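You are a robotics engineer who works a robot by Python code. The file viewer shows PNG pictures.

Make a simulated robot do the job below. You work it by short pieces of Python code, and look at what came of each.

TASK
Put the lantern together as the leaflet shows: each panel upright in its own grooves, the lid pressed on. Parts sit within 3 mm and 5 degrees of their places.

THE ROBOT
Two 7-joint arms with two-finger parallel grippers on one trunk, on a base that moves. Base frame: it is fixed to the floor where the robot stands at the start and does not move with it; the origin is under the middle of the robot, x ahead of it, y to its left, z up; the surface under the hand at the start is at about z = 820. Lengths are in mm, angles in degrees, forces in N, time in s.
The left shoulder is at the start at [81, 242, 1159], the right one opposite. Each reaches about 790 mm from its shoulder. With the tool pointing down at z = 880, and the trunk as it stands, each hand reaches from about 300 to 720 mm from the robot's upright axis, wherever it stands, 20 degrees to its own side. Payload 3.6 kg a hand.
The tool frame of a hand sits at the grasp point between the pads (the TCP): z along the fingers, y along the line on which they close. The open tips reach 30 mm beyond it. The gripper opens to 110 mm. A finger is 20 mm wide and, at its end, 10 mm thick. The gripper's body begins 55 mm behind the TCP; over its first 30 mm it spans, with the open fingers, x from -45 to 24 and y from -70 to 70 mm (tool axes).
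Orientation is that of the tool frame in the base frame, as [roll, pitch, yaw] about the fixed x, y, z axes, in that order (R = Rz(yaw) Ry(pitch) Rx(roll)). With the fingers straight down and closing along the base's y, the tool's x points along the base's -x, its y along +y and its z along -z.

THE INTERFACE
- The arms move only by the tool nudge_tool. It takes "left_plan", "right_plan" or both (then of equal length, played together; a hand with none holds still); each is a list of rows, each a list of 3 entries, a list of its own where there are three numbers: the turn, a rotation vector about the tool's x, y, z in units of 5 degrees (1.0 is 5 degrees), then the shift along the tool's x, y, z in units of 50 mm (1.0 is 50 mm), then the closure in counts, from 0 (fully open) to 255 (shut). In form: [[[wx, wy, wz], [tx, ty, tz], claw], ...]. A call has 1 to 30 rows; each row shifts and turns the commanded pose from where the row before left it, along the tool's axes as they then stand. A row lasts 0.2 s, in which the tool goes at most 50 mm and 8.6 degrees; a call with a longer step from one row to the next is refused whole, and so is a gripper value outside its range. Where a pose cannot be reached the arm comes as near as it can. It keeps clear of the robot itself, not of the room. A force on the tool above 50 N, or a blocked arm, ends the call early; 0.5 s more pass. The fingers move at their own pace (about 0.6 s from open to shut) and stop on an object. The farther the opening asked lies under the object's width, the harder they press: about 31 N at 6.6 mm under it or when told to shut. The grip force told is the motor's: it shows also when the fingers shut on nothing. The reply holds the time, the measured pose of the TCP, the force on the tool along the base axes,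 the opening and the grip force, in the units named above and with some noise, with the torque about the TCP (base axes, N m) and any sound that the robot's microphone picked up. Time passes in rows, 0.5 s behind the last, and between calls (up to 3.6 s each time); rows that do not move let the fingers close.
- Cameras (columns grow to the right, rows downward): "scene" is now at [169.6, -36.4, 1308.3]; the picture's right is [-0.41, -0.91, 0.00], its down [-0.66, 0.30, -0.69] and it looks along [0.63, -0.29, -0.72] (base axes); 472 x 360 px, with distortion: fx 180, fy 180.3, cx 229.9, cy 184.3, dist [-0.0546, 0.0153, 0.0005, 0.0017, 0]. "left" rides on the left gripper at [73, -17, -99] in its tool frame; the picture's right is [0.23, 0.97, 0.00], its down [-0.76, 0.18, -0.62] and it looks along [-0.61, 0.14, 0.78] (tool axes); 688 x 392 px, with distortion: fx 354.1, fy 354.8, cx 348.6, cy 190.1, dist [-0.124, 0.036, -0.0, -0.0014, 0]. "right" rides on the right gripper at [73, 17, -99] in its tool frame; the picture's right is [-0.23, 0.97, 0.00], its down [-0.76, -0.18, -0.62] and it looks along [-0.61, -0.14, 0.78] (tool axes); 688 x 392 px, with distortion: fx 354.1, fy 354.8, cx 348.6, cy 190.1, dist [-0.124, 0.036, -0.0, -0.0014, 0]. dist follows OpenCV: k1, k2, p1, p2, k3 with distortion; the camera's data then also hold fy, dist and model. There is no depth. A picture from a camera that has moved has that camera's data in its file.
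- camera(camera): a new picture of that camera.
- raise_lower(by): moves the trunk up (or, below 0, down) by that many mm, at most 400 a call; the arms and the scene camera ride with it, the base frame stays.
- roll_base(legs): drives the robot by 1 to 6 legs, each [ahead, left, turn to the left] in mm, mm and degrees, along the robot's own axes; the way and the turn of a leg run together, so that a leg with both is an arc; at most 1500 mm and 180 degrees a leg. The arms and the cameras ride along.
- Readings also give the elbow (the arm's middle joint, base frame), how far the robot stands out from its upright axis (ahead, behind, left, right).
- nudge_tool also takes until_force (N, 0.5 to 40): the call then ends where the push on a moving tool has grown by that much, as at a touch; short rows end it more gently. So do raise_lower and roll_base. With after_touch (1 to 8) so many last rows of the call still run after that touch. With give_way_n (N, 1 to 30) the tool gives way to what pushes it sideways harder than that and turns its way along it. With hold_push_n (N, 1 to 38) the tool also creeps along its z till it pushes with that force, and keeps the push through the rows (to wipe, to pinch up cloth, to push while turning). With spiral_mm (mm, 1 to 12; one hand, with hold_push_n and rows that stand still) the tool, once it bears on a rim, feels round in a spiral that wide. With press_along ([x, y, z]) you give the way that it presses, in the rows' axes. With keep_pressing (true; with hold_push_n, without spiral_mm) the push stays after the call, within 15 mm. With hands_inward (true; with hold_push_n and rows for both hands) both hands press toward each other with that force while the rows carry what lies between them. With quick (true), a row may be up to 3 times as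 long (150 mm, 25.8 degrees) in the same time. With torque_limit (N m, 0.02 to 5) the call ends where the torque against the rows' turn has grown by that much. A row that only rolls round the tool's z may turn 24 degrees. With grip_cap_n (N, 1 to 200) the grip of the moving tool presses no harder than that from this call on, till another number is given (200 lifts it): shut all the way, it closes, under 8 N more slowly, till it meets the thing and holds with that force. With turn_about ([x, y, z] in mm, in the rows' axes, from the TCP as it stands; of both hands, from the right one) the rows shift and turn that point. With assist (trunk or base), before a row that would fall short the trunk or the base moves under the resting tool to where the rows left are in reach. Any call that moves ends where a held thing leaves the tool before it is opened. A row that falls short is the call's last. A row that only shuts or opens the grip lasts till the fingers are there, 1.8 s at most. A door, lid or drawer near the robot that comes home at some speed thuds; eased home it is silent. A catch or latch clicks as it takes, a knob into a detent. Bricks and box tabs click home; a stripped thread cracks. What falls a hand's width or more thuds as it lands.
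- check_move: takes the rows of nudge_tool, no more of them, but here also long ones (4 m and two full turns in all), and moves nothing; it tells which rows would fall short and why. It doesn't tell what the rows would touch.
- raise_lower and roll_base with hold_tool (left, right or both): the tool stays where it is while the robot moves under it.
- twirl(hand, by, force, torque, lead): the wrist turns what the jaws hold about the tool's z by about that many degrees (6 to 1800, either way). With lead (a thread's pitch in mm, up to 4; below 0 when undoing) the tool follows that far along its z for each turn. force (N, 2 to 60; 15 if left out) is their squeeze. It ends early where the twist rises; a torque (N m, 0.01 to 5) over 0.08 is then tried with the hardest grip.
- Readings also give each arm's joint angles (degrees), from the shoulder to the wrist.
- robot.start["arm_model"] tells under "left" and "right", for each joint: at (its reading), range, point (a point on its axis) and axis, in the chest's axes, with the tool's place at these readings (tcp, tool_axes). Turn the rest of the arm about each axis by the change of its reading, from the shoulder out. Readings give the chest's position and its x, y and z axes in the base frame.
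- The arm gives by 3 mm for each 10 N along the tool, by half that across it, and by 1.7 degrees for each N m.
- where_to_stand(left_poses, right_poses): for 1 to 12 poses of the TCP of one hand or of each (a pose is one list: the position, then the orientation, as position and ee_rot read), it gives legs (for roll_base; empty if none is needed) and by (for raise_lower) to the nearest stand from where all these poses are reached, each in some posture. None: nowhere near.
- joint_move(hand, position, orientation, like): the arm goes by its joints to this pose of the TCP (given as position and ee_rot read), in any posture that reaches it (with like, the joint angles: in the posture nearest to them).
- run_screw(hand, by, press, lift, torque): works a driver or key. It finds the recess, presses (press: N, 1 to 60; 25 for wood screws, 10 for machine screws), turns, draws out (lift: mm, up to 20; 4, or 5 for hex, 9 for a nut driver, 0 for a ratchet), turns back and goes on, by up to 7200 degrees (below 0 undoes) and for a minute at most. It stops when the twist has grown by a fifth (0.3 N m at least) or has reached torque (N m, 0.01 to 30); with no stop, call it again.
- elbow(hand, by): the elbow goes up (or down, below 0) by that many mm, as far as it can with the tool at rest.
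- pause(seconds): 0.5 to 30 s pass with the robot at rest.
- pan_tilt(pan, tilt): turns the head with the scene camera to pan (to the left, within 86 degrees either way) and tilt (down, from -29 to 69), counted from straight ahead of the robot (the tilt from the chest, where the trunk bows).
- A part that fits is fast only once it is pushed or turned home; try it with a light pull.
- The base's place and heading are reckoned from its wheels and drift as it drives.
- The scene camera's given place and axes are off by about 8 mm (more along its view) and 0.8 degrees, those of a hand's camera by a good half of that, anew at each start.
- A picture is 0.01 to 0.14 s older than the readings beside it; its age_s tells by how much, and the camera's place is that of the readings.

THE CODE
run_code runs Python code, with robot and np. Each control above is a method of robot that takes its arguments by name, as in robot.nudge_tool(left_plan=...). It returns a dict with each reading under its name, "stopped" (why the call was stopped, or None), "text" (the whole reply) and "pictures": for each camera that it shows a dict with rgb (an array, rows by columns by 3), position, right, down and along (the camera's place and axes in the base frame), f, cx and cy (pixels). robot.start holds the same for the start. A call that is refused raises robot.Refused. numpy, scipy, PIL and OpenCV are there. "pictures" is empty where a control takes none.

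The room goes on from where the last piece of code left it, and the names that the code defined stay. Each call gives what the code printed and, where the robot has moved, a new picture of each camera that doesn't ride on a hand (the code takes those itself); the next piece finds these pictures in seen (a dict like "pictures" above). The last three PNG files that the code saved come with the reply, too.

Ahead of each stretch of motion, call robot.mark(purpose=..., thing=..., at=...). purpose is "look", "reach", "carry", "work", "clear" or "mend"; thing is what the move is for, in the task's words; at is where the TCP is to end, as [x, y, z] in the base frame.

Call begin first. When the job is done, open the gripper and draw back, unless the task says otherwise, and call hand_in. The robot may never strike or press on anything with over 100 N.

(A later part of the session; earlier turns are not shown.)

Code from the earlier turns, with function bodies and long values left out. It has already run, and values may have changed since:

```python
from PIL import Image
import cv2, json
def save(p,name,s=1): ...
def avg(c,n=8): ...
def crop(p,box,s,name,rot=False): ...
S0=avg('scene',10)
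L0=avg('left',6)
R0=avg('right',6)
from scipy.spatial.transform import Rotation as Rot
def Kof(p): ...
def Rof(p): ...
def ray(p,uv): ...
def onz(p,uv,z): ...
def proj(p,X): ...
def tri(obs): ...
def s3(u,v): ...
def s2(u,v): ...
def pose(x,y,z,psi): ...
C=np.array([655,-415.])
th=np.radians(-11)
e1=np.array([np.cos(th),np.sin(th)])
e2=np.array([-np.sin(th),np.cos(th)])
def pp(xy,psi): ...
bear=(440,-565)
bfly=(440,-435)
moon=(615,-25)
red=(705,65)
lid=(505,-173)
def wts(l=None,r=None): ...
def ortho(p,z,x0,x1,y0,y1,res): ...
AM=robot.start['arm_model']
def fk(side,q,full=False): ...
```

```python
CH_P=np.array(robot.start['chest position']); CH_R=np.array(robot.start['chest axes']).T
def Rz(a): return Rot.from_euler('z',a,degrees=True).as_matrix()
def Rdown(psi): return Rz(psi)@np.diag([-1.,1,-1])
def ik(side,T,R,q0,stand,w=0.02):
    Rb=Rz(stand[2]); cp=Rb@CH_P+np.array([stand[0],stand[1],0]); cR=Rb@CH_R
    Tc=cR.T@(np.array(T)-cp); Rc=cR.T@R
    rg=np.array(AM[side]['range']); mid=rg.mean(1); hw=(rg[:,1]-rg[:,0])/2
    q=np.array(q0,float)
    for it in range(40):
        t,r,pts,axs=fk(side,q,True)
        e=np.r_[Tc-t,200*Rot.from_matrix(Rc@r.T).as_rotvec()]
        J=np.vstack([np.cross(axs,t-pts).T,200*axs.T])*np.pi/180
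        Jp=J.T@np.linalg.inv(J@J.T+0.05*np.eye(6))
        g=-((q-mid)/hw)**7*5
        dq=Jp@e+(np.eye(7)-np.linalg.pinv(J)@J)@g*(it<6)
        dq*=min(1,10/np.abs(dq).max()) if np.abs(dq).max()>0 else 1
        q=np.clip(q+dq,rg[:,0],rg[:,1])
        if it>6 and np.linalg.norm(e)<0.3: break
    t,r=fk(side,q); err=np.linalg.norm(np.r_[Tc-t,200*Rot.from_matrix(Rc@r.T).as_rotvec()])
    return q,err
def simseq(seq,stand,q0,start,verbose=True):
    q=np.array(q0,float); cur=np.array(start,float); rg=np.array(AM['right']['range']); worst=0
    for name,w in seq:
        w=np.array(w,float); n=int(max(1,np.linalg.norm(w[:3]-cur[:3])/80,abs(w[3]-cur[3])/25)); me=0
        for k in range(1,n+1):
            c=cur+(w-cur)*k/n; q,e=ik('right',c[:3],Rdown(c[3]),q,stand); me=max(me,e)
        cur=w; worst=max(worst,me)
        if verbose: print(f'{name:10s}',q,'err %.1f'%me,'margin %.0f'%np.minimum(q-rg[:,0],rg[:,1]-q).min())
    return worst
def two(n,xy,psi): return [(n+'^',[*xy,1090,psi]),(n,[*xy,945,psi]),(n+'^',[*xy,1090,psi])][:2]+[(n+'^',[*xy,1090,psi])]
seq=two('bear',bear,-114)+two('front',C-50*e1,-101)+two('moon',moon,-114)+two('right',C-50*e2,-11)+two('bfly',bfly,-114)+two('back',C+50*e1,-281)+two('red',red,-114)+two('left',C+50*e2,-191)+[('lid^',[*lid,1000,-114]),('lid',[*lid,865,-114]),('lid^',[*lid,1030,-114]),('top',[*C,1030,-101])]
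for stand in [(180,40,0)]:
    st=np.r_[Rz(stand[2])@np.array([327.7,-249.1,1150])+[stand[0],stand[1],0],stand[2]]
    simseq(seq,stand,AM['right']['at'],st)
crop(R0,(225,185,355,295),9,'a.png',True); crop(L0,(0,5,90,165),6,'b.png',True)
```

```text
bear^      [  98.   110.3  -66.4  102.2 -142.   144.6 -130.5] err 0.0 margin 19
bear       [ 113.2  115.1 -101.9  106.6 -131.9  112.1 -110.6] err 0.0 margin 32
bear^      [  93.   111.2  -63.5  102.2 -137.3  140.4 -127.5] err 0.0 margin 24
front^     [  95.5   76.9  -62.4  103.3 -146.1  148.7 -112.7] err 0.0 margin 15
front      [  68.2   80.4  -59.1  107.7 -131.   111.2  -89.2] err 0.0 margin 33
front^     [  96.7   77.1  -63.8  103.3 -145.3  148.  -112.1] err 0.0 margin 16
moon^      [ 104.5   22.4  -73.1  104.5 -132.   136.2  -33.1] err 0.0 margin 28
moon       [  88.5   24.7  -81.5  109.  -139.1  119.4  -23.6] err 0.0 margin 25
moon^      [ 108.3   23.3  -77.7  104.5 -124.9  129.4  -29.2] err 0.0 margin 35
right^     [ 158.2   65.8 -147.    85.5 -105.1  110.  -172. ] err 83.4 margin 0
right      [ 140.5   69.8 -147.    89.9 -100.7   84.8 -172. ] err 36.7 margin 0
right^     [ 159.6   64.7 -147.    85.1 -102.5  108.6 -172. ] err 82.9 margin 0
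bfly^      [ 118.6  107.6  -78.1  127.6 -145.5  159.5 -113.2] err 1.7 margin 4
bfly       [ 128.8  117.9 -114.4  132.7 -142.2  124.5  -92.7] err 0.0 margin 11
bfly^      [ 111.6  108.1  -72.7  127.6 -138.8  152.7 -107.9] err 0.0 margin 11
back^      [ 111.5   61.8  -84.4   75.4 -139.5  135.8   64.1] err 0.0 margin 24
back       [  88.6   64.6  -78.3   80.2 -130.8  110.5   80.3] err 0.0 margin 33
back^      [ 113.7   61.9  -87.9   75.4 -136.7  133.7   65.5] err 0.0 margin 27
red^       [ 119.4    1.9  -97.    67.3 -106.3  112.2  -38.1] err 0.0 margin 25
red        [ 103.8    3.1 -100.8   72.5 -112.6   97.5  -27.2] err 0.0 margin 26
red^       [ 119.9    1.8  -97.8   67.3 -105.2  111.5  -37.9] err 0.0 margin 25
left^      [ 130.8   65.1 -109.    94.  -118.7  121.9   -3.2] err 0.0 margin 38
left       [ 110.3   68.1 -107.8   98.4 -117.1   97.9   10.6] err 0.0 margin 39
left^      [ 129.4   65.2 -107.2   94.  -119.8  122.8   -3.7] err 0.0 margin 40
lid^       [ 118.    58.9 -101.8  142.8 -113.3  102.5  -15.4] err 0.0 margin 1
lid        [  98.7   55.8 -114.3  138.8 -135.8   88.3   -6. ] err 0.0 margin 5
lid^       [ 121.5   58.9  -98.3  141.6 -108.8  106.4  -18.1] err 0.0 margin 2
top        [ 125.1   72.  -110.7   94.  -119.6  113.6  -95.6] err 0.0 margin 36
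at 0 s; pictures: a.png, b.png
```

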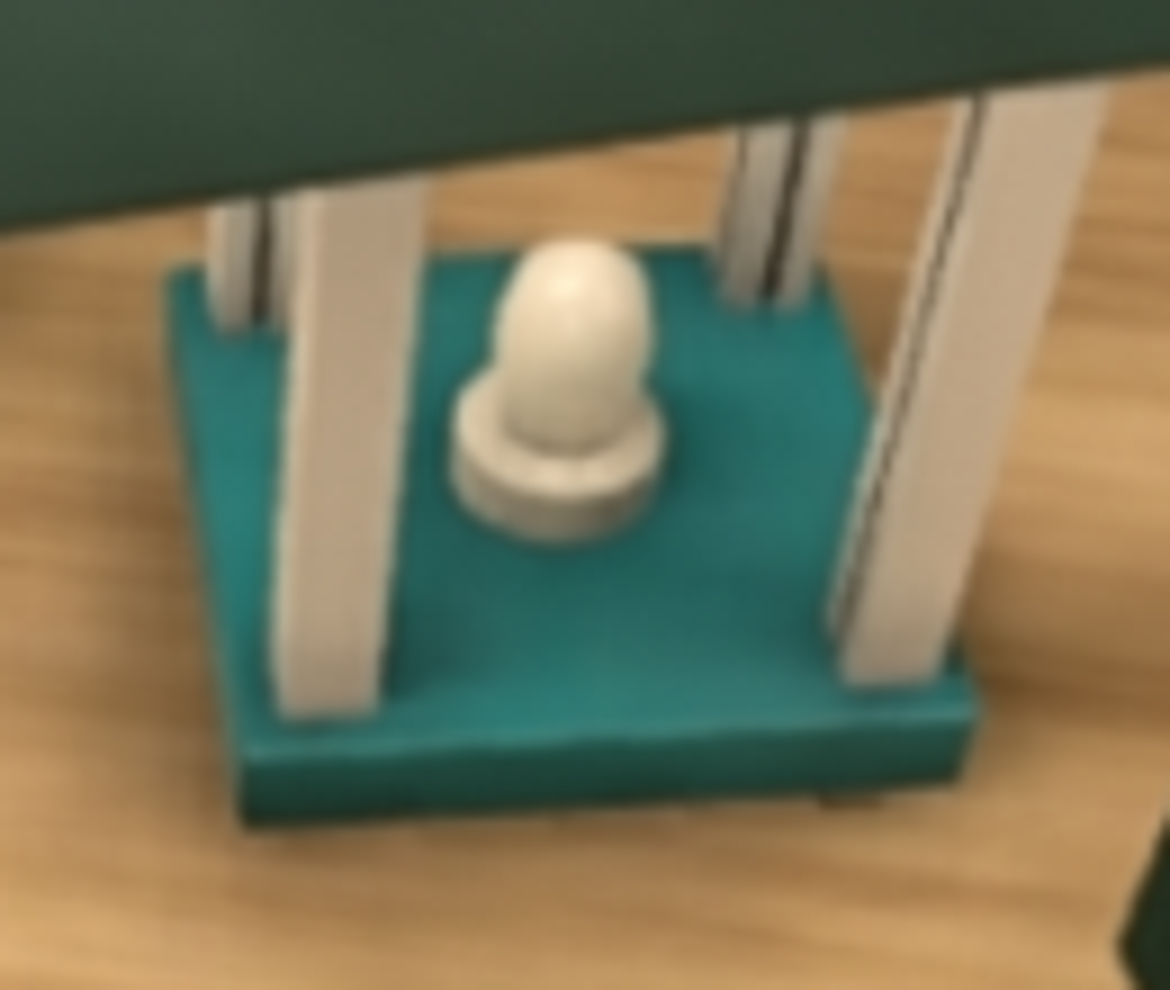

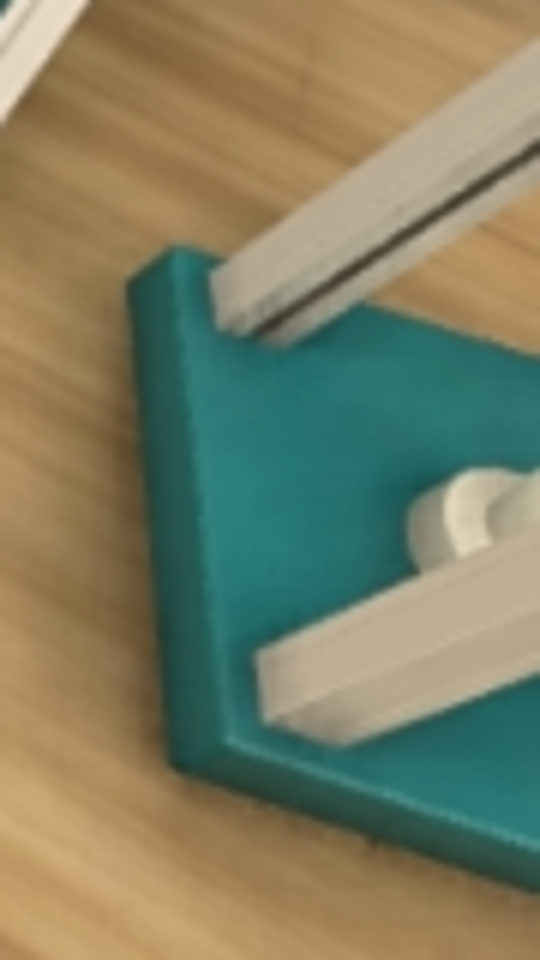

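```python
seq=two('bear',bear,-114)+two('front',C-50*e1,-101)+two('moon',moon,-294)+two('right',C-50*e2,-191)+two('bfly',bfly,-294)+two('back',C+50*e1,-101)+two('red',red,-114)+two('left',C+50*e2,-191)+[('lid^',[*lid,1000,-204]),('lid',[*lid,865,-204]),('lid^',[*lid,1030,-204]),('top',[*C,1030,-191])]
for stand in [(160,30,0),(150,50,0)]:
    print(stand)
    st=np.r_[Rz(stand[2])@np.array([327.7,-249.1,1150])+[stand[0],stand[1],0],stand[2]]
    simseq(seq,stand,AM['right']['at'],st)
for z in [980,1020,1060,1100]:
    a,b=onz(S0,s3(351,257),z),onz(S0,s3(683,247),z); print(z,a,b,np.linalg.norm(a-b))
```

```text
(160, 30, 0)
bear^      [ 101.   106.7  -68.3  102.  -144.8  147.1 -129.3] err 0.0 margin 17
bear       [ 114.4  111.9 -103.5  106.5 -131.6  111.7 -107.3] err 0.0 margin 32
bear^      [  95.6  107.4  -64.7  102.  -140.4  143.2 -126.3] err 0.0 margin 21
front^     [ 100.3   73.3  -68.2  100.  -144.5  146.2 -110.1] err 0.0 margin 18
front      [  73.7   76.3  -63.8  104.5 -132.5  112.6  -89.2] err 0.0 margin 32
front^     [ 102.3   73.6  -70.6  100.  -142.9  144.7 -109.1] err 0.0 margin 19
moon^      [  99.8   18.2  -67.6   98.8 -145.5  146.7  136.1] err 0.0 margin 17
moon       [  82.8   20.8  -74.1  103.2 -149.9  128.9  146.4] err 0.0 margin 14
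moon^      [ 103.7   19.6  -72.6   98.8 -135.7  138.   142.3] err 0.0 margin 26
right^     [ 131.    69.  -110.    81.8 -124.9  125.6  -21.5] err 0.0 margin 37
right      [ 109.6   72.6 -107.1   86.5 -117.    99.2   -6.2] err 0.0 margin 40
right^     [ 129.5   69.2 -107.9   81.8 -126.1  126.6  -22. ] err 0.0 margin 37
bfly^      [ 122.8  103.4  -83.   126.5 -144.8  158.2   71.2] err 0.0 margin 6
bfly       [ 128.7  112.8 -116.4  131.6 -139.   120.6   93.5] err 0.0 margin 12
bfly^      [ 115.5  103.7  -77.   126.5 -139.7  153.    75.3] err 0.0 margin 11
back^      [ 120.2   57.4  -99.5   70.5 -126.7  125.9 -110.6] err 0.0 margin 37
back       [  99.8   60.7  -94.6   75.5 -121.2  103.3  -96.6] err 0.0 margin 43
back^      [ 121.    57.4 -100.8   70.5 -125.7  125.2 -110.2] err 0.0 margin 38
red^       [ 115.7   -2.3  -92.4   57.7 -114.7  118.1  -45.3] err 0.0 margin 21
red        [ 100.    -0.5  -95.4   63.6 -119.5  102.9  -34.2] err 0.0 margin 23
red^       [ 116.7   -2.4  -94.3   57.7 -112.   116.5  -44.7] err 0.0 margin 21
left^      [ 126.    61.5 -104.2   89.7 -120.2  122.7   -3.8] err 0.0 margin 41
left       [ 105.9   64.4 -102.4   94.2 -118.5   99.7    9.7] err 0.0 margin 45
left^      [ 125.6   61.5 -103.7   89.7 -120.6  123.    -4. ] err 0.0 margin 41
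lid^       [ 108.8   56.1  -92.5  138.4 -117.9  108.8   71.2] err 0.0 margin 6
lid        [  91.7   54.1 -104.9  134.6 -136.9   93.7   79. ] err 0.0 margin 9
lid^       [ 114.5   55.8  -91.8  137.3 -112.8  110.9   69.5] err 0.0 margin 7
top        [ 120.5   68.2 -106.3   90.1 -119.9  113.7   -5.4] err 0.0 margin 41
(150, 50, 0)
bear^      [ 100.2  104.3  -67.9   96.2 -147.   147.1 -133.1] err 0.0 margin 17
bear       [ 112.8  109.1 -102.8  100.6 -129.7  109.9 -109.5] err 0.0 margin 34
bear^      [  94.8  104.9  -64.2   96.2 -143.   143.6 -130.4] err 0.0 margin 20
front^     [ 100.7   72.9  -68.9   95.1 -146.4  146.2 -115. ] err 0.0 margin 18
front      [  73.8   75.7  -63.2   99.6 -133.   113.   -93.8] err 0.0 margin 31
front^     [ 103.    73.1  -71.7   95.1 -144.5  144.6 -113.7] err 0.0 margin 19
moon^      [  99.8   21.2  -67.6   98.6 -145.7  146.8  132.9] err 0.0 margin 17
moon       [  82.6   23.7  -73.3  103.  -149.6  128.6  143.4] err 0.0 margin 14
moon^      [ 103.9   22.6  -72.9   98.6 -135.7  137.9  139.3] err 0.0 margin 26
right^     [ 130.5   67.3 -111.    75.4 -124.5  124.7  -25.9] err 0.0 margin 36
right      [ 108.9   71.  -106.9   80.2 -116.    99.   -10.9] err 0.0 margin 40
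right^     [ 129.2   67.5 -109.    75.4 -125.8  125.7  -26.4] err 0.0 margin 38
bfly^      [ 122.7  102.7  -84.   121.9 -147.6  158.4   66.5] err 0.0 margin 6
bfly       [ 130.   111.8 -117.   126.8 -139.1  120.5   89.8] err 0.0 margin 17
bfly^      [ 115.1  103.   -77.7  121.9 -142.3  153.1   70.8] err 0.0 margin 11
back^      [ 120.3   55.6 -100.9   63.5 -126.4  125.2 -115.5] err 0.0 margin 38
back       [ 100.    59.1  -95.1   68.9 -120.4  103.2 -101.5] err 0.0 margin 44
back^      [ 120.9   55.5 -102.1   63.5 -125.4  124.6 -115.1] err 0.0 margin 39
red^       [ 115.7    0.2  -92.9   58.3 -114.8  118.1  -47.4] err 0.0 margin 23
red        [ 100.1    2.1  -95.4   64.1 -119.5  102.9  -36.3] err 0.0 margin 25
red^       [ 116.7    0.1  -94.8   58.3 -112.2  116.6  -46.8] err 0.0 margin 23
left^      [ 126.    60.9 -105.3   84.8 -120.6  122.6   -8.3] err 0.0 margin 41
left       [ 105.8   64.  -102.6   89.4 -117.9   99.6    5.2] err 0.0 margin 44
left^      [ 125.6   61.  -104.8   84.8 -121.1  122.9   -8.5] err 0.0 margin 41
lid^       [ 109.6   59.8  -93.7  136.7 -118.2  109.    65.7] err 0.0 margin 7
lid        [  92.    57.7 -104.6  133.  -135.5   92.7   74.1] err 0.0 margin 11
lid^       [ 115.    59.5  -92.9  135.6 -113.8  111.8   63.7] err 0.0 margin 8
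top        [ 120.    67.3 -106.5   84.6 -120.   113.7  -10. ] err 0.0 margin 41
980 [1442.7  101.1  980. ] [1201.7 -489.5  980. ] 637.81830279494
1020 [1287.6   84.4 1020. ] [1076.  -434.3 1020. ] 560.1066606633605
1060 [1132.4   67.6 1060. ] [ 950.2 -379.1 1060. ] 482.39501853178075
1100 [ 977.3   50.9 1100. ] [ 824.5 -323.9 1100. ] 404.68337640020104
at 0 s; pictures: none, as the robot has not moved
```

```python
def brief(r,side='right'):
    print('t',r.get('time'),'stopped',r['stopped'],'| pos',r[side+'_position'],'rot',r[side+'_ee_rot'],'F',r[side+'_wrist_force'],'T',r[side+'_ft_torque'],'w',r[side+'_gripper_width'],'g',r[side+'_finger_force'],'\n   q',r[side+'_joint angles'],'chest',r['chest position'],r['robot x, y, heading'])
robot.mark(purpose='reach',thing='bear panel',at=[478,-199,1150])
r=robot.roll_base(legs=[[150,50,0]])
print(r['text'])
S1=avg('scene',8); L1=avg('left',6); R1=avg('right',6)
save(S1,'s.png',3); save(L1,'l.png',2); save(R1,'r.png',2)
```

```text
time: 2.4
left_position: [627.1, 76.9, 1190.0]
left_ee_rot: [180.0, -0.1, 179.9]
left_wrist_force: [-0.3, -0.7, -0.8]
left_ft_torque: [0.03, -0.01, 0.02]
left_gripper_width: 110.2
left_finger_force: 0.0
left_joint angles: [133.9, 12.5, -96.6, 79.4, 163.4, -120.1, 108.0]
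left_elbow: [493.9, 329.2, 1325.8]
right_position: [479.6, -201.5, 1149.9]
right_ee_rot: [-180.0, -0.1, 179.8]
right_wrist_force: [0.2, 0.1, -0.8]
right_ft_torque: [0.01, 0.05, 0.0]
right_gripper_width: 109.9
right_finger_force: 0.1
right_joint angles: [120.7, 61.4, -72.1, 130.2, -112.4, 141.4, -158.7]
right_elbow: [390.8, -453.5, 1229.6]
trunk travel left (down, up): [-275.0, 488.0]
robot x, y, heading: [148.2, 50.0, -0.2]
stands out: [531.0, 321.0, 346.0, 569.0]
chest position: [215.1, 49.6, 1161.7]
chest axes: [[0.9851, -0.0029, -0.1721], [0.003, 1.0, 0.0003], [0.1721, -0.0008, 0.9851]]
head pan, tilt: [-24.5, 46.2]
at 2 s; pictures: scene, s.png, l.png, r.png
```

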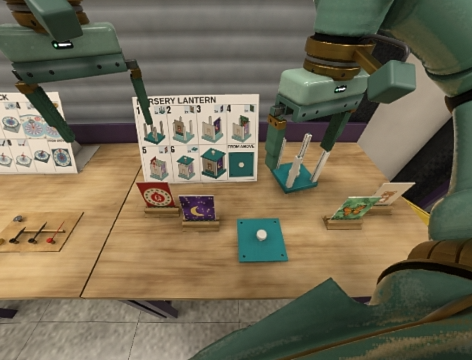

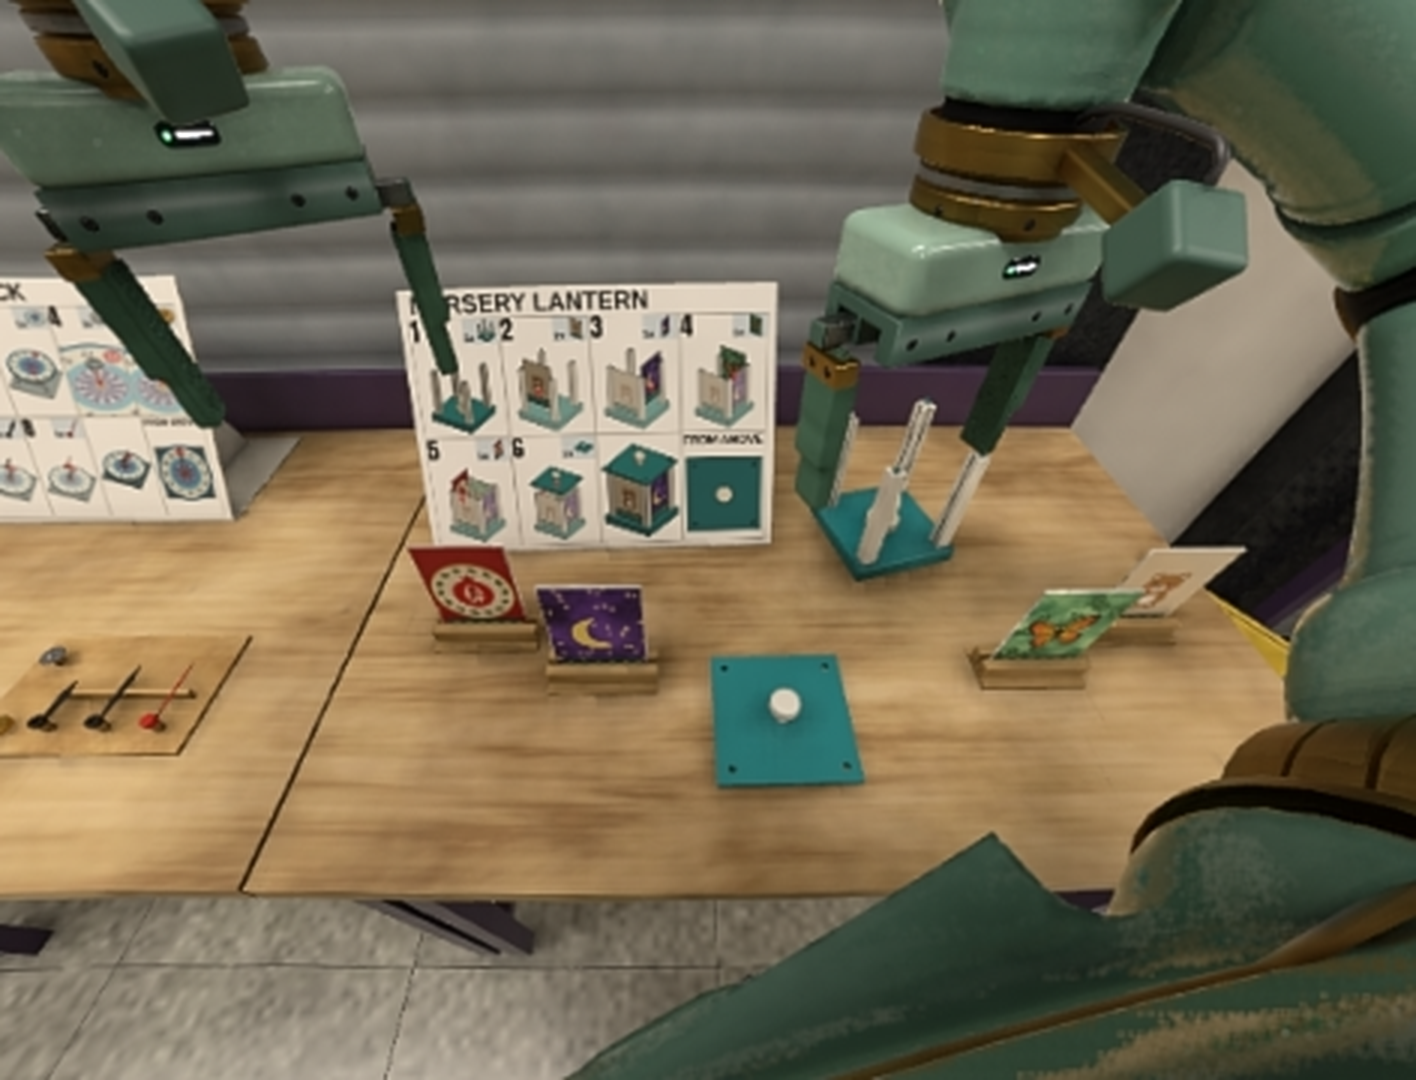

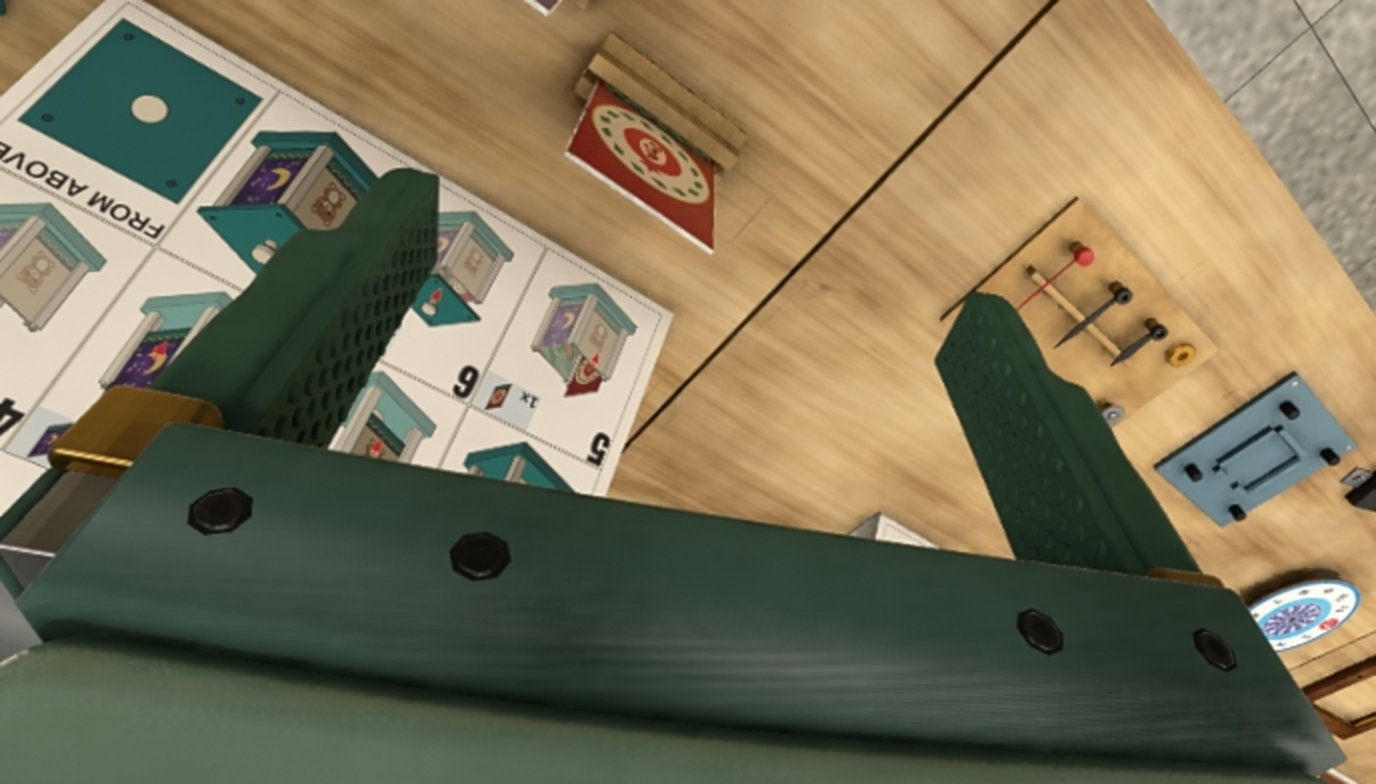

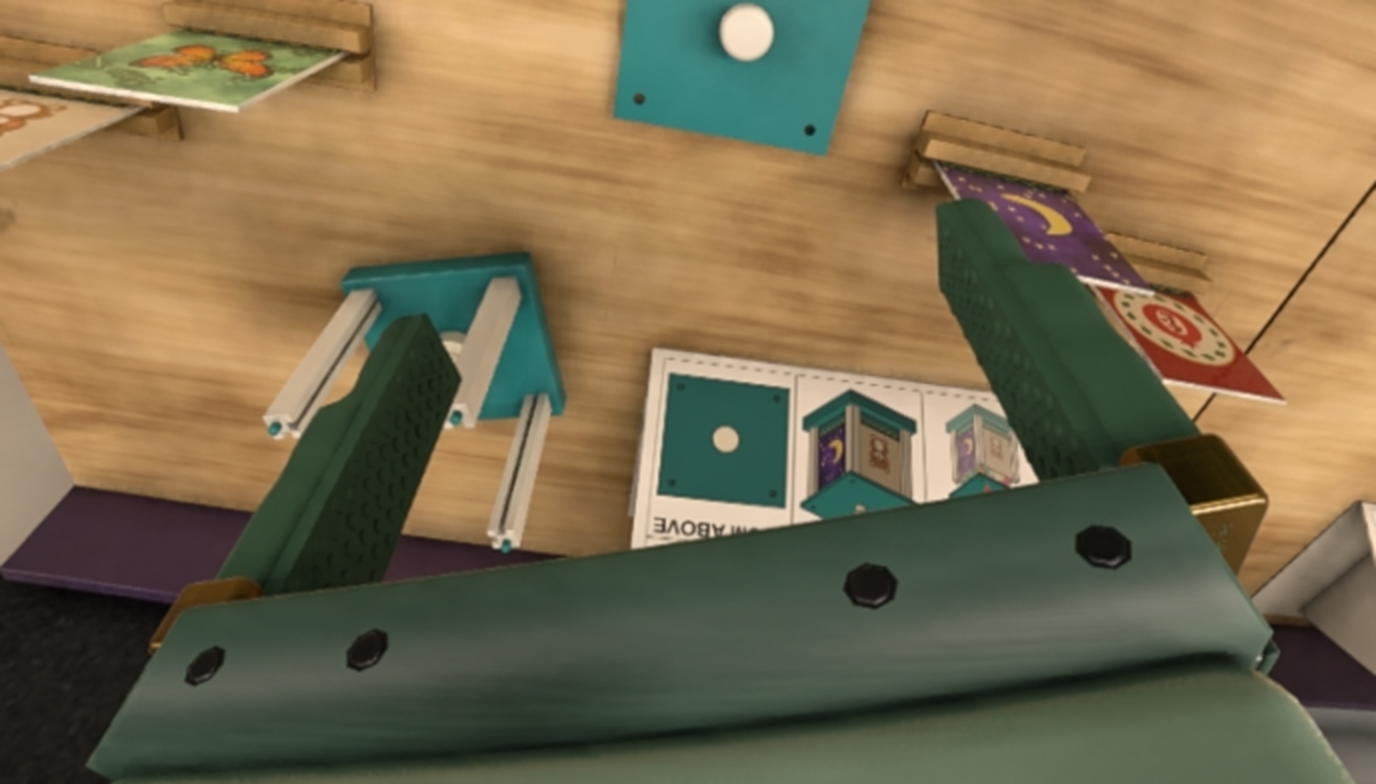

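```python
crop(L1,(0,0,345,255),4,'a.png',True); crop(R1,(120,115,300,285),6,'b.png',True); crop(S1,(125,88,265,188),10,'c.png')
```

```text
at 2 s; pictures: a.png, b.png, c.png
```

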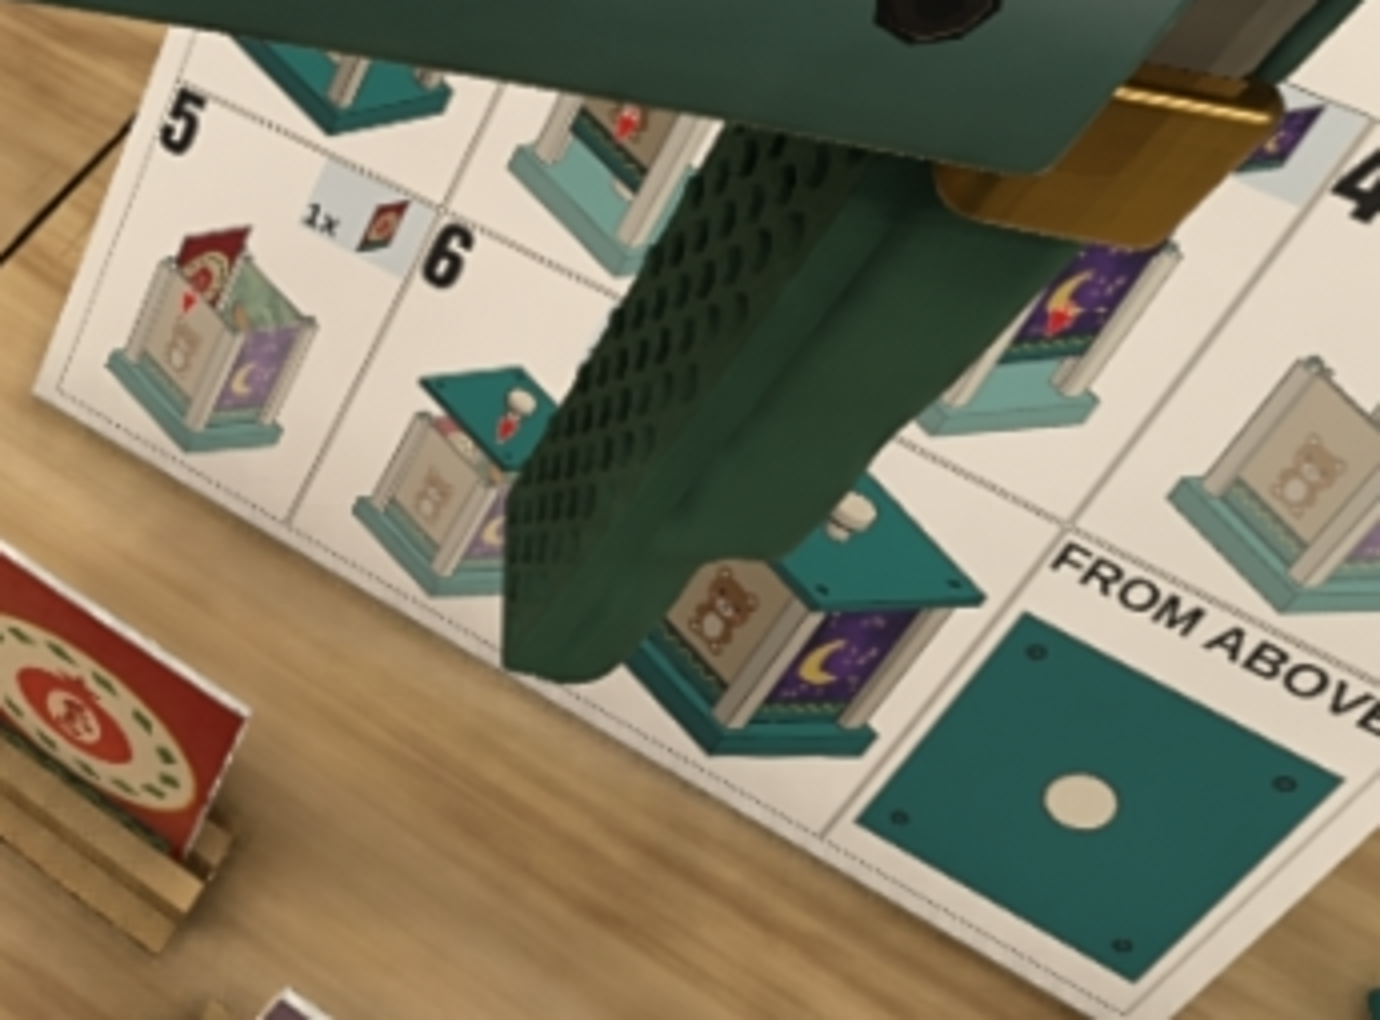

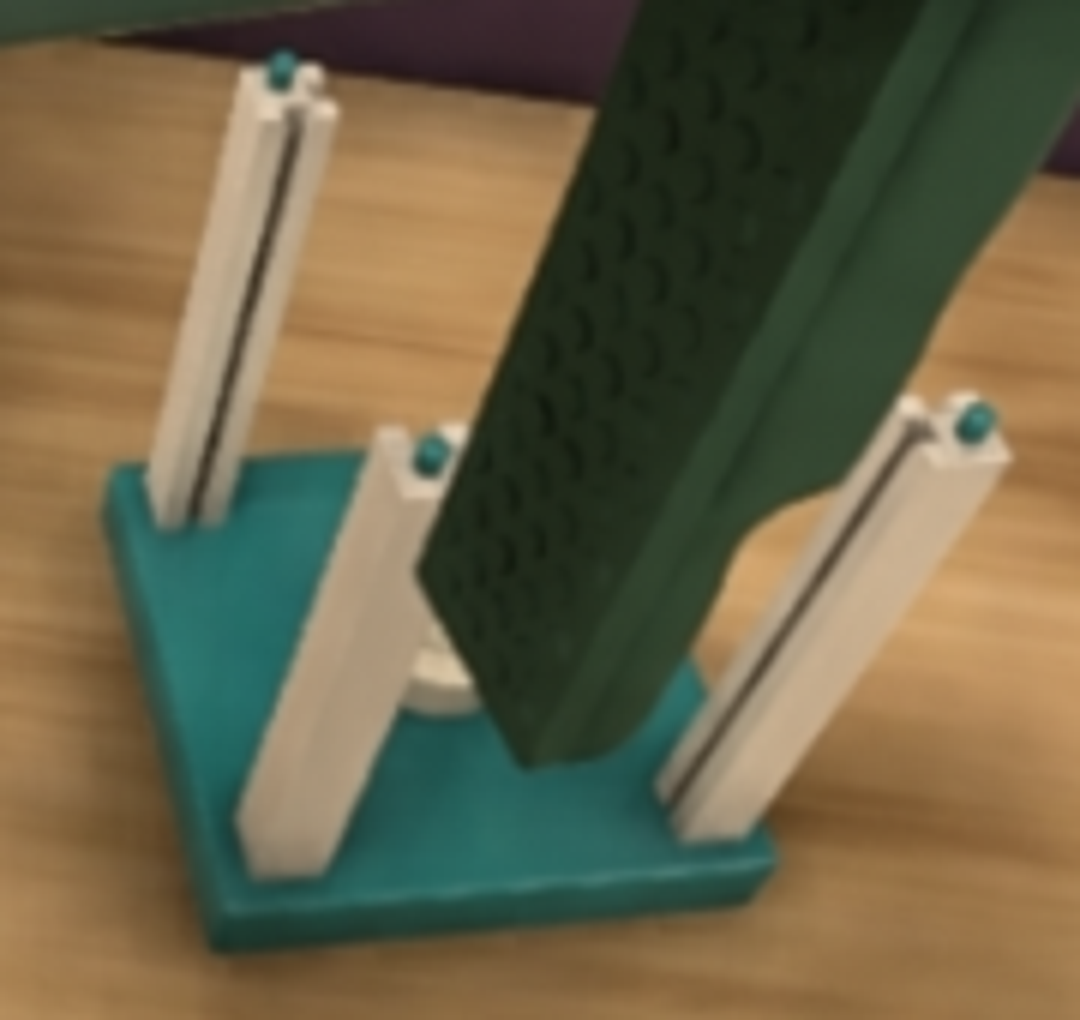

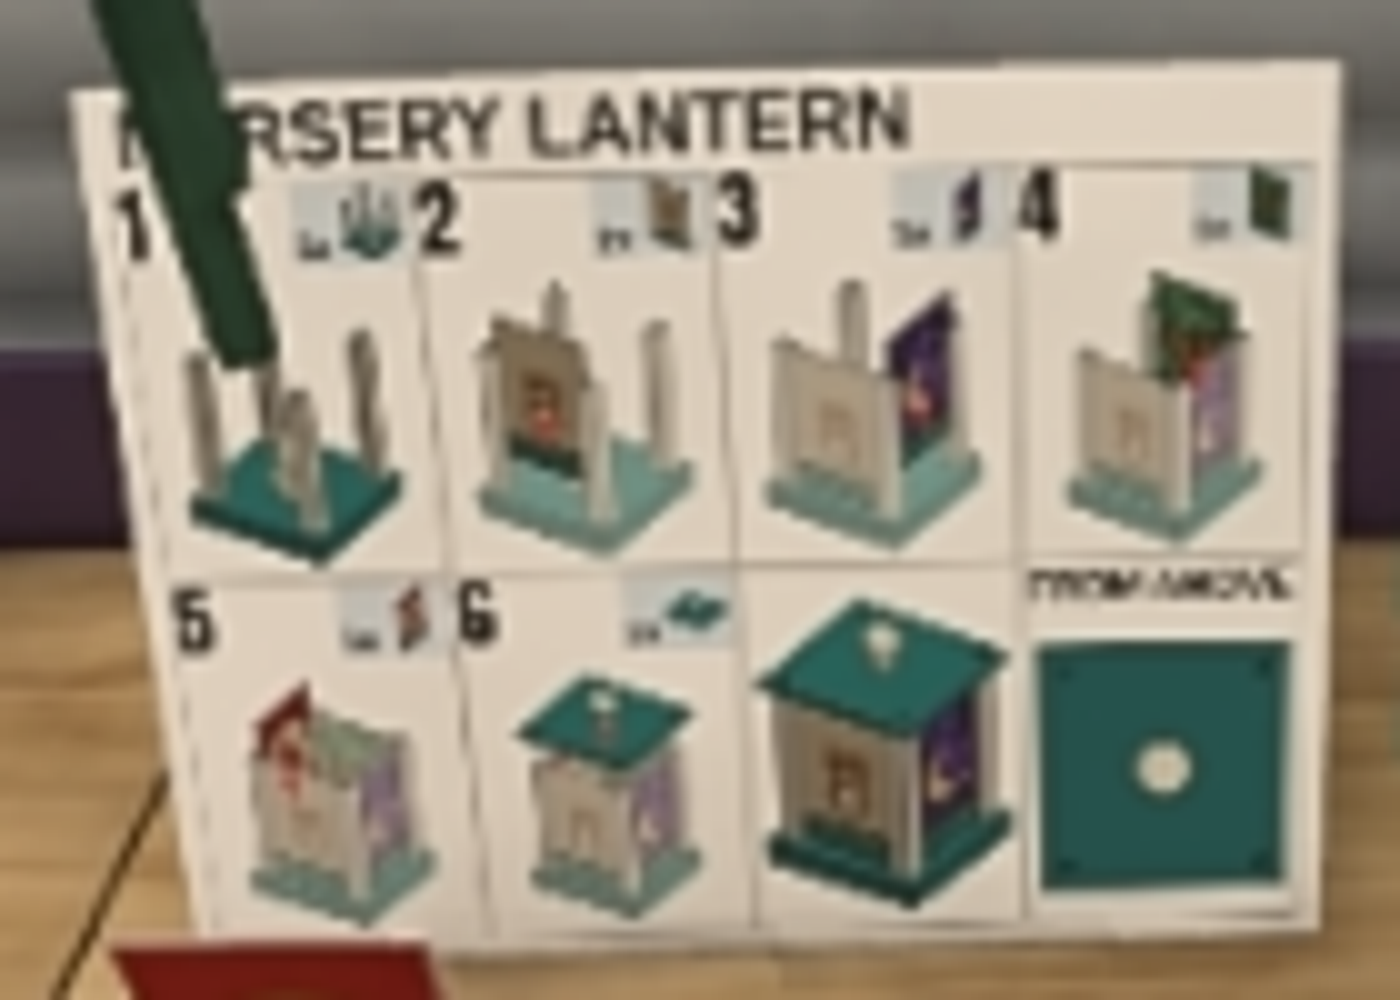

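```python
from scipy.interpolate import PchipInterpolator
def rpy(e): return Rot.from_euler('xyz',e,degrees=True).as_matrix()
def state(side='right',n=8):
    ps=[];Rs=[];F=[]
    for i in range(n):
        r=robot.camera(camera=side)
        ps.append(r[side+'_position']);Rs.append(rpy(r[side+'_ee_rot']));F.append(r[side+'_wrist_force'])
    return np.mean(ps,0),Rot.from_matrix(np.array(Rs)).mean().as_matrix()
r=robot.camera(camera='right'); print([k for k in r.keys()])
print(r['pictures']['right']['position'],robot.camera(camera='right')['pictures']['right']['position'])
```

```text
['stopped', 'text', 'taken', 'pictures']
[ 406.6 -183.9 1247.2] [ 406.6 -183.9 1247.2]
at 2 s; pictures: none, as the robot has not moved
```

```python
np.set_printoptions(precision=2,suppress=True,linewidth=150)
a=robot.camera(camera='right'); b=robot.camera(camera='right')
print(a['text'],a['taken'],np.abs(a['pictures']['right']['rgb'].astype(int)-b['pictures']['right']['rgb']).mean())
for i in range(3):
    r=robot.pause(seconds=0.5); p=robot.camera(camera='right')['pictures']['right']
    print(r['right_position'],r['right_ee_rot'],r['right_joint angles'],r['chest position'],p['position'],p['along']*100,p['right']*100)
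```

```text
taken  2.4465521673785795
[480.1, -201.4, 1150.8] [-180.0, -0.1, 179.8] [120.6, 61.4, -72.1, 130.3, -112.4, 141.4, -158.7] [213.6, 49.1, 1162.0] [ 405.9 -184.3 1248.3] [ 60.55 -14.24 -78.3 ] [23.01 97.32  0.09]
[479.8, -201.4, 1150.8] [-180.0, -0.1, 179.8] [120.6, 61.4, -72.1, 130.3, -112.4, 141.4, -158.7] [213.3, 49.1, 1162.1] [ 405.6 -184.3 1248.4] [ 60.56 -14.25 -78.29] [23.02 97.31  0.1 ]
[479.8, -201.4, 1150.8] [-180.0, -0.1, 179.8] [120.6, 61.4, -72.1, 130.3, -112.4, 141.4, -158.7] [213.3, 49.1, 1162.1] [ 405.6 -184.3 1248.4] [ 60.57 -14.25 -78.28] [23.02 97.32  0.1 ]
at 4 s; pictures: scene
```

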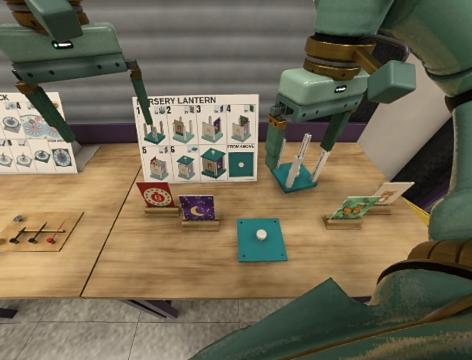

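```python
LAST=r
def meas(side='right',r=None):
    r=r or LAST
    return np.array(r[side+'_position'],float),rpy(r[side+'_ee_rot'])
def psi_of(R,near):
    a=np.degrees(np.arctan2(-R[1,0],-R[0,0])); return a+360*np.round((near-a)/360)
def rows_from(T0,R0,poses,claws):
    rows=[];T,R=np.array(T0,float),R0
    for (T1,R1),c in zip(poses,claws):
        w=Rot.from_matrix(R.T@R1).as_rotvec(degrees=True)/5; t=R.T@(np.array(T1)-T)/50
        rows.append([[round(float(x),5) for x in w],[round(float(x),5) for x in t],int(round(c))]); T,R=np.array(T1,float),R1
    return rows
def path(wps,n=None,vmax=42,wmax=8.0,ramp=2.5,e0=True,e1=True):
    """wps: rows of x,y,z,psi; smooth path, returns samples"""
    W=np.array(wps,float); d=np.maximum(np.linalg.norm(np.diff(W[:,:3],axis=0),axis=1)/vmax,np.abs(np.diff(W[:,3]))/wmax); s=np.r_[0,np.cumsum(np.maximum(d,1e-3))]
    f=PchipInterpolator(s,W,axis=0) if len(W)>2 else (lambda u: W[0]+(W[1]-W[0])*(np.array(u)[:,None]/s[-1]))
    u=np.linspace(0,s[-1],600);Q=f(u)
    dd=np.maximum(np.linalg.norm(np.diff(Q[:,:3],axis=0),axis=1)/vmax,np.abs(np.diff(Q[:,3]))/wmax); L=np.r_[0,np.cumsum(dd)]
    def prof(n):
        k=np.arange(n)+.5; v=np.ones(n)
        if e0: v=np.minimum(v,k/ramp)
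        if e1: v=np.minimum(v,(n-k)/ramp)
        return v
    if n is None:
        n=2
        while prof(n).sum()<L[-1]: n+=1
    v=prof(n); c=np.cumsum(v)/v.sum()*L[-1]
    return f(np.interp(c,L,u))
def claw(w): return int(round(np.clip(255*(1-w/110),0,255)))
def mk(side,wps,c0,c1,start=None,**kw):
    T,R=start or meas(side); p0=psi_of(R,PSI[side])
    Q=path([[*T,p0]]+list(wps),**kw); n=len(Q)
    return rows_from(T,R,[(q[:3],Rdown(q[3])) for q in Q],np.linspace(c0,c1,n+1)[1:]),Q
PSI={'left':0,'right':0}
VIEWS={}
def snap(name,side='right',n=4,s=2):
    p=avg(side,n); p['T'],p['R']=meas(side); p['w']=LAST[side+'_gripper_width']; VIEWS[name]=p; save(p,name+'.png',s); return p
snap('R1b'); 
rr,Q=mk('right',[[520,-300,1110,-18],[535,-385,1075,-42]],0,0,n=12)
ll,QL=mk('left',[[500,340,1150,0]],0,0,n=12)
print(Q); print(robot.check_move(left_plan=ll,right_plan=rr)['text'])
```

```text
[[ 481.85 -205.63 1149.05   -0.82]
 [ 487.95 -218.32 1143.79   -2.76]
 [ 497.86 -239.59 1134.98   -6.22]
 [ 507.11 -261.11 1126.07  -10.05]
 [ 515.18 -283.04 1117.01  -14.34]
 [ 521.13 -304.76 1108.04  -19.09]
 [ 525.8  -324.56 1099.87  -23.86]
 [ 529.77 -342.61 1092.43  -28.63]
 [ 532.75 -359.07 1085.65  -33.41]
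 [ 534.54 -374.04 1079.5   -38.18]
 [ 534.97 -382.34 1076.09  -41.05]
 [ 535.   -385.   1075.    -42.  ]]
every row is in reach
at 4 s; pictures: scene, R1b.png
```

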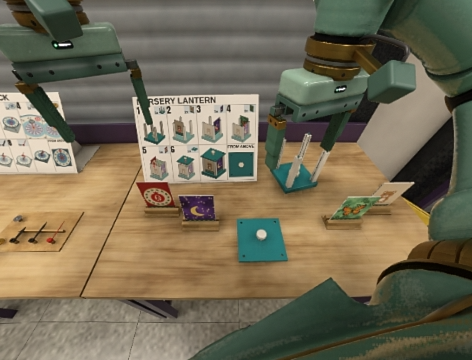

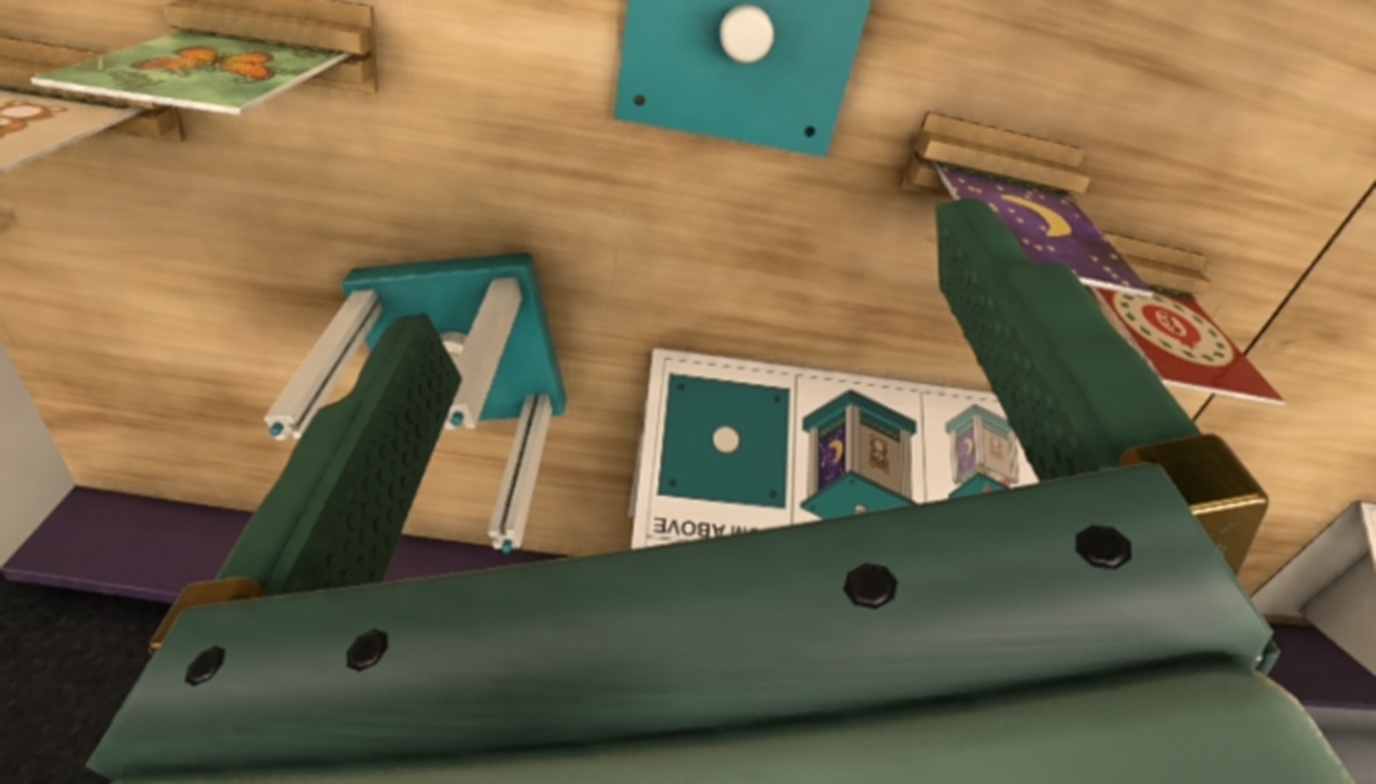

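```python
V=VIEWS['R1b']
for z in [950,965,980]:
    a,b,c=[onz(V,s2(*uv),z) for uv in [(456,416),(275,429),(505,545)]]; print(z,a,b,c,np.linalg.norm(a-b),np.linalg.norm(a-c))
for z in [834,840]:
    a,b,c=[onz(V,s2(*uv),z) for uv in [(528,266),(343,282),(556,415)]]; print(z,a,b,c,np.linalg.norm(a-b),np.linalg.norm(a-c))
print([onz(V,s2(*uv),825) for uv in [(640,100),(810,131)]])
print('bfly',tri([(V,s2(240,110)),(R0,s2(480,362))]),tri([(V,s2(32,78)),(R0,s2(311,339))]))
print('moon/red S',tri([(S0,s3(455,497)),(S1,s3(536,587))]),tri([(S0,s3(542,495)),(S1,s3(642,585))]))
print('bear S',tri([(S0,s3(996,469)),(S1,s3(1152,548))]),tri([(S0,s3(1076,469)),(S1,s3(1245,548))]))
print('red L',tri([(L0,s2(727,464)),(L1,s2(713,251))]),tri([(L0,s2(612,403)),(L1,s2(566,152))]))
CAMp=np.array([73,17,-99.]); 
CAMR=(VIEWS['R1b']['R'].T@Rof(V).T).T; print(CAMR*100, VIEWS['R1b']['R'].T@(V['position']-V['T']))
def virt(T,psi):
    R=Rdown(psi); p=dict(V); p['position']=np.array(T)+R@CAMp; p['right'],p['down'],p['along']=(R@CAMR.T).T; return p
```

```text
950 [ 629.67 -378.08  950.  ] [ 614.12 -491.36  950.  ] [ 743.52 -396.85  950.  ] 114.34270263995084 115.38610297866393
965 [ 618.4  -368.34  965.  ] [ 603.64 -475.92  965.  ] [ 726.53 -386.17  965.  ] 108.59491262788899 109.5858632176722
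980 [ 607.14 -358.59  980.  ] [ 593.16 -460.49  980.  ] [ 709.54 -375.49  980.  ] 102.84712261582703 103.78562345668045
834 [ 605.04 -347.48  834.  ] [ 584.84 -478.38  834.  ] [ 733.93 -375.24  834.  ] 132.4427710544084 131.84067248035026
840 [ 602.15 -345.12  840.  ] [ 582.24 -474.12  840.  ] [ 729.17 -372.48  840.  ] 130.52516336539668 129.9317824347854
[array([ 519.96, -245.8 ,  825.  ]), array([ 561.28, -150.69,  825.  ])]
bfly (array([ 444.66, -394.36,  954.49]), [0.5, 0.5]) (array([ 407.51, -473.78,  957.66]), [0.9, 0.9])
moon/red S (array([645.48,   8.69, 958.75]), [0.2, 0.2]) (array([606.51, -72.89, 962.66]), [0.6, 0.6])
bear S (array([ 456.29, -530.62,  953.97]), [1.1, 1.1]) (array([ 416.35, -605.61,  959.12]), [0.9, 0.9])
red L (array([724.64, 107.81, 954.36]), [0.0, 0.0]) (array([687.06,  25.15, 956.61]), [0.6, 0.6])
[[-22.68  97.4   -0.14]
 [-76.11 -17.81 -62.35]
 [-60.76 -14.04  78.17]] [ 74.43  16.84 -97.47]
at 4 s; pictures: none, as the robot has not moved
```

```python
C=np.array([656,-424.]); th=np.radians(-9); e1=np.array([np.cos(th),np.sin(th)]); e2=np.array([-np.sin(th),np.cos(th)])
ut=np.array([np.cos(np.radians(-24.5)),np.sin(np.radians(-24.5))]); vt=np.array([-ut[1],ut[0]])
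PAN={'bear':np.array([430,-570.]),'bfly':np.array([426,-434.]),'moon':np.array([618,-32.]),'red':np.array([700,62.])}
def model_lines():
    L=[]
    for a in(-1,1):
        for b in(-1,1):
            xy=C+52*a*e1+52*b*e2; L.append(([*xy,835],[*xy,972]))
    for k,c in PAN.items():
        q=[[*(c+44*vt),957],[*(c-44*vt),957],[*(c-44*vt),845],[*(c+44*vt),845]]
        L+=[(q[i],q[(i+1)%4]) for i in range(4)]
    return L
def draw(p,L,img=None,s=1,col=(255,255,0)):
    im=(p['rgb'] if img is None else img).copy()
    if s!=1 and img is None: im=cv2.resize(im,None,fx=s,fy=s,interpolation=cv2.INTER_CUBIC)
    for a,b in L:
        X=np.linspace(a,b,8); Xc=(X-p['position'])@Rof(p).T
        if (Xc[:,2]<10).any() or (np.hypot(Xc[:,0],Xc[:,1])>1.6*Xc[:,2]).any(): continue
        uv=(proj(p,X)+.5)*s-.5; cv2.polylines(im,[(uv*16).astype(np.int32)],False,col,1,cv2.LINE_AA,4)
    return im
c=[([535,-385,1075],-42),([560,-380,1085],-35),([565,-390,1085],-50),([545,-400,1080],-30),([470,-490,1050],-85),([435,-560,1010],-114)]
ims=[draw(virt(*k),model_lines()) for k in c]
Image.fromarray(np.vstack([np.hstack(ims[i:i+2]) for i in (0,2,4)])).save('a.png')
```

```text
at 4 s; pictures: a.png
```

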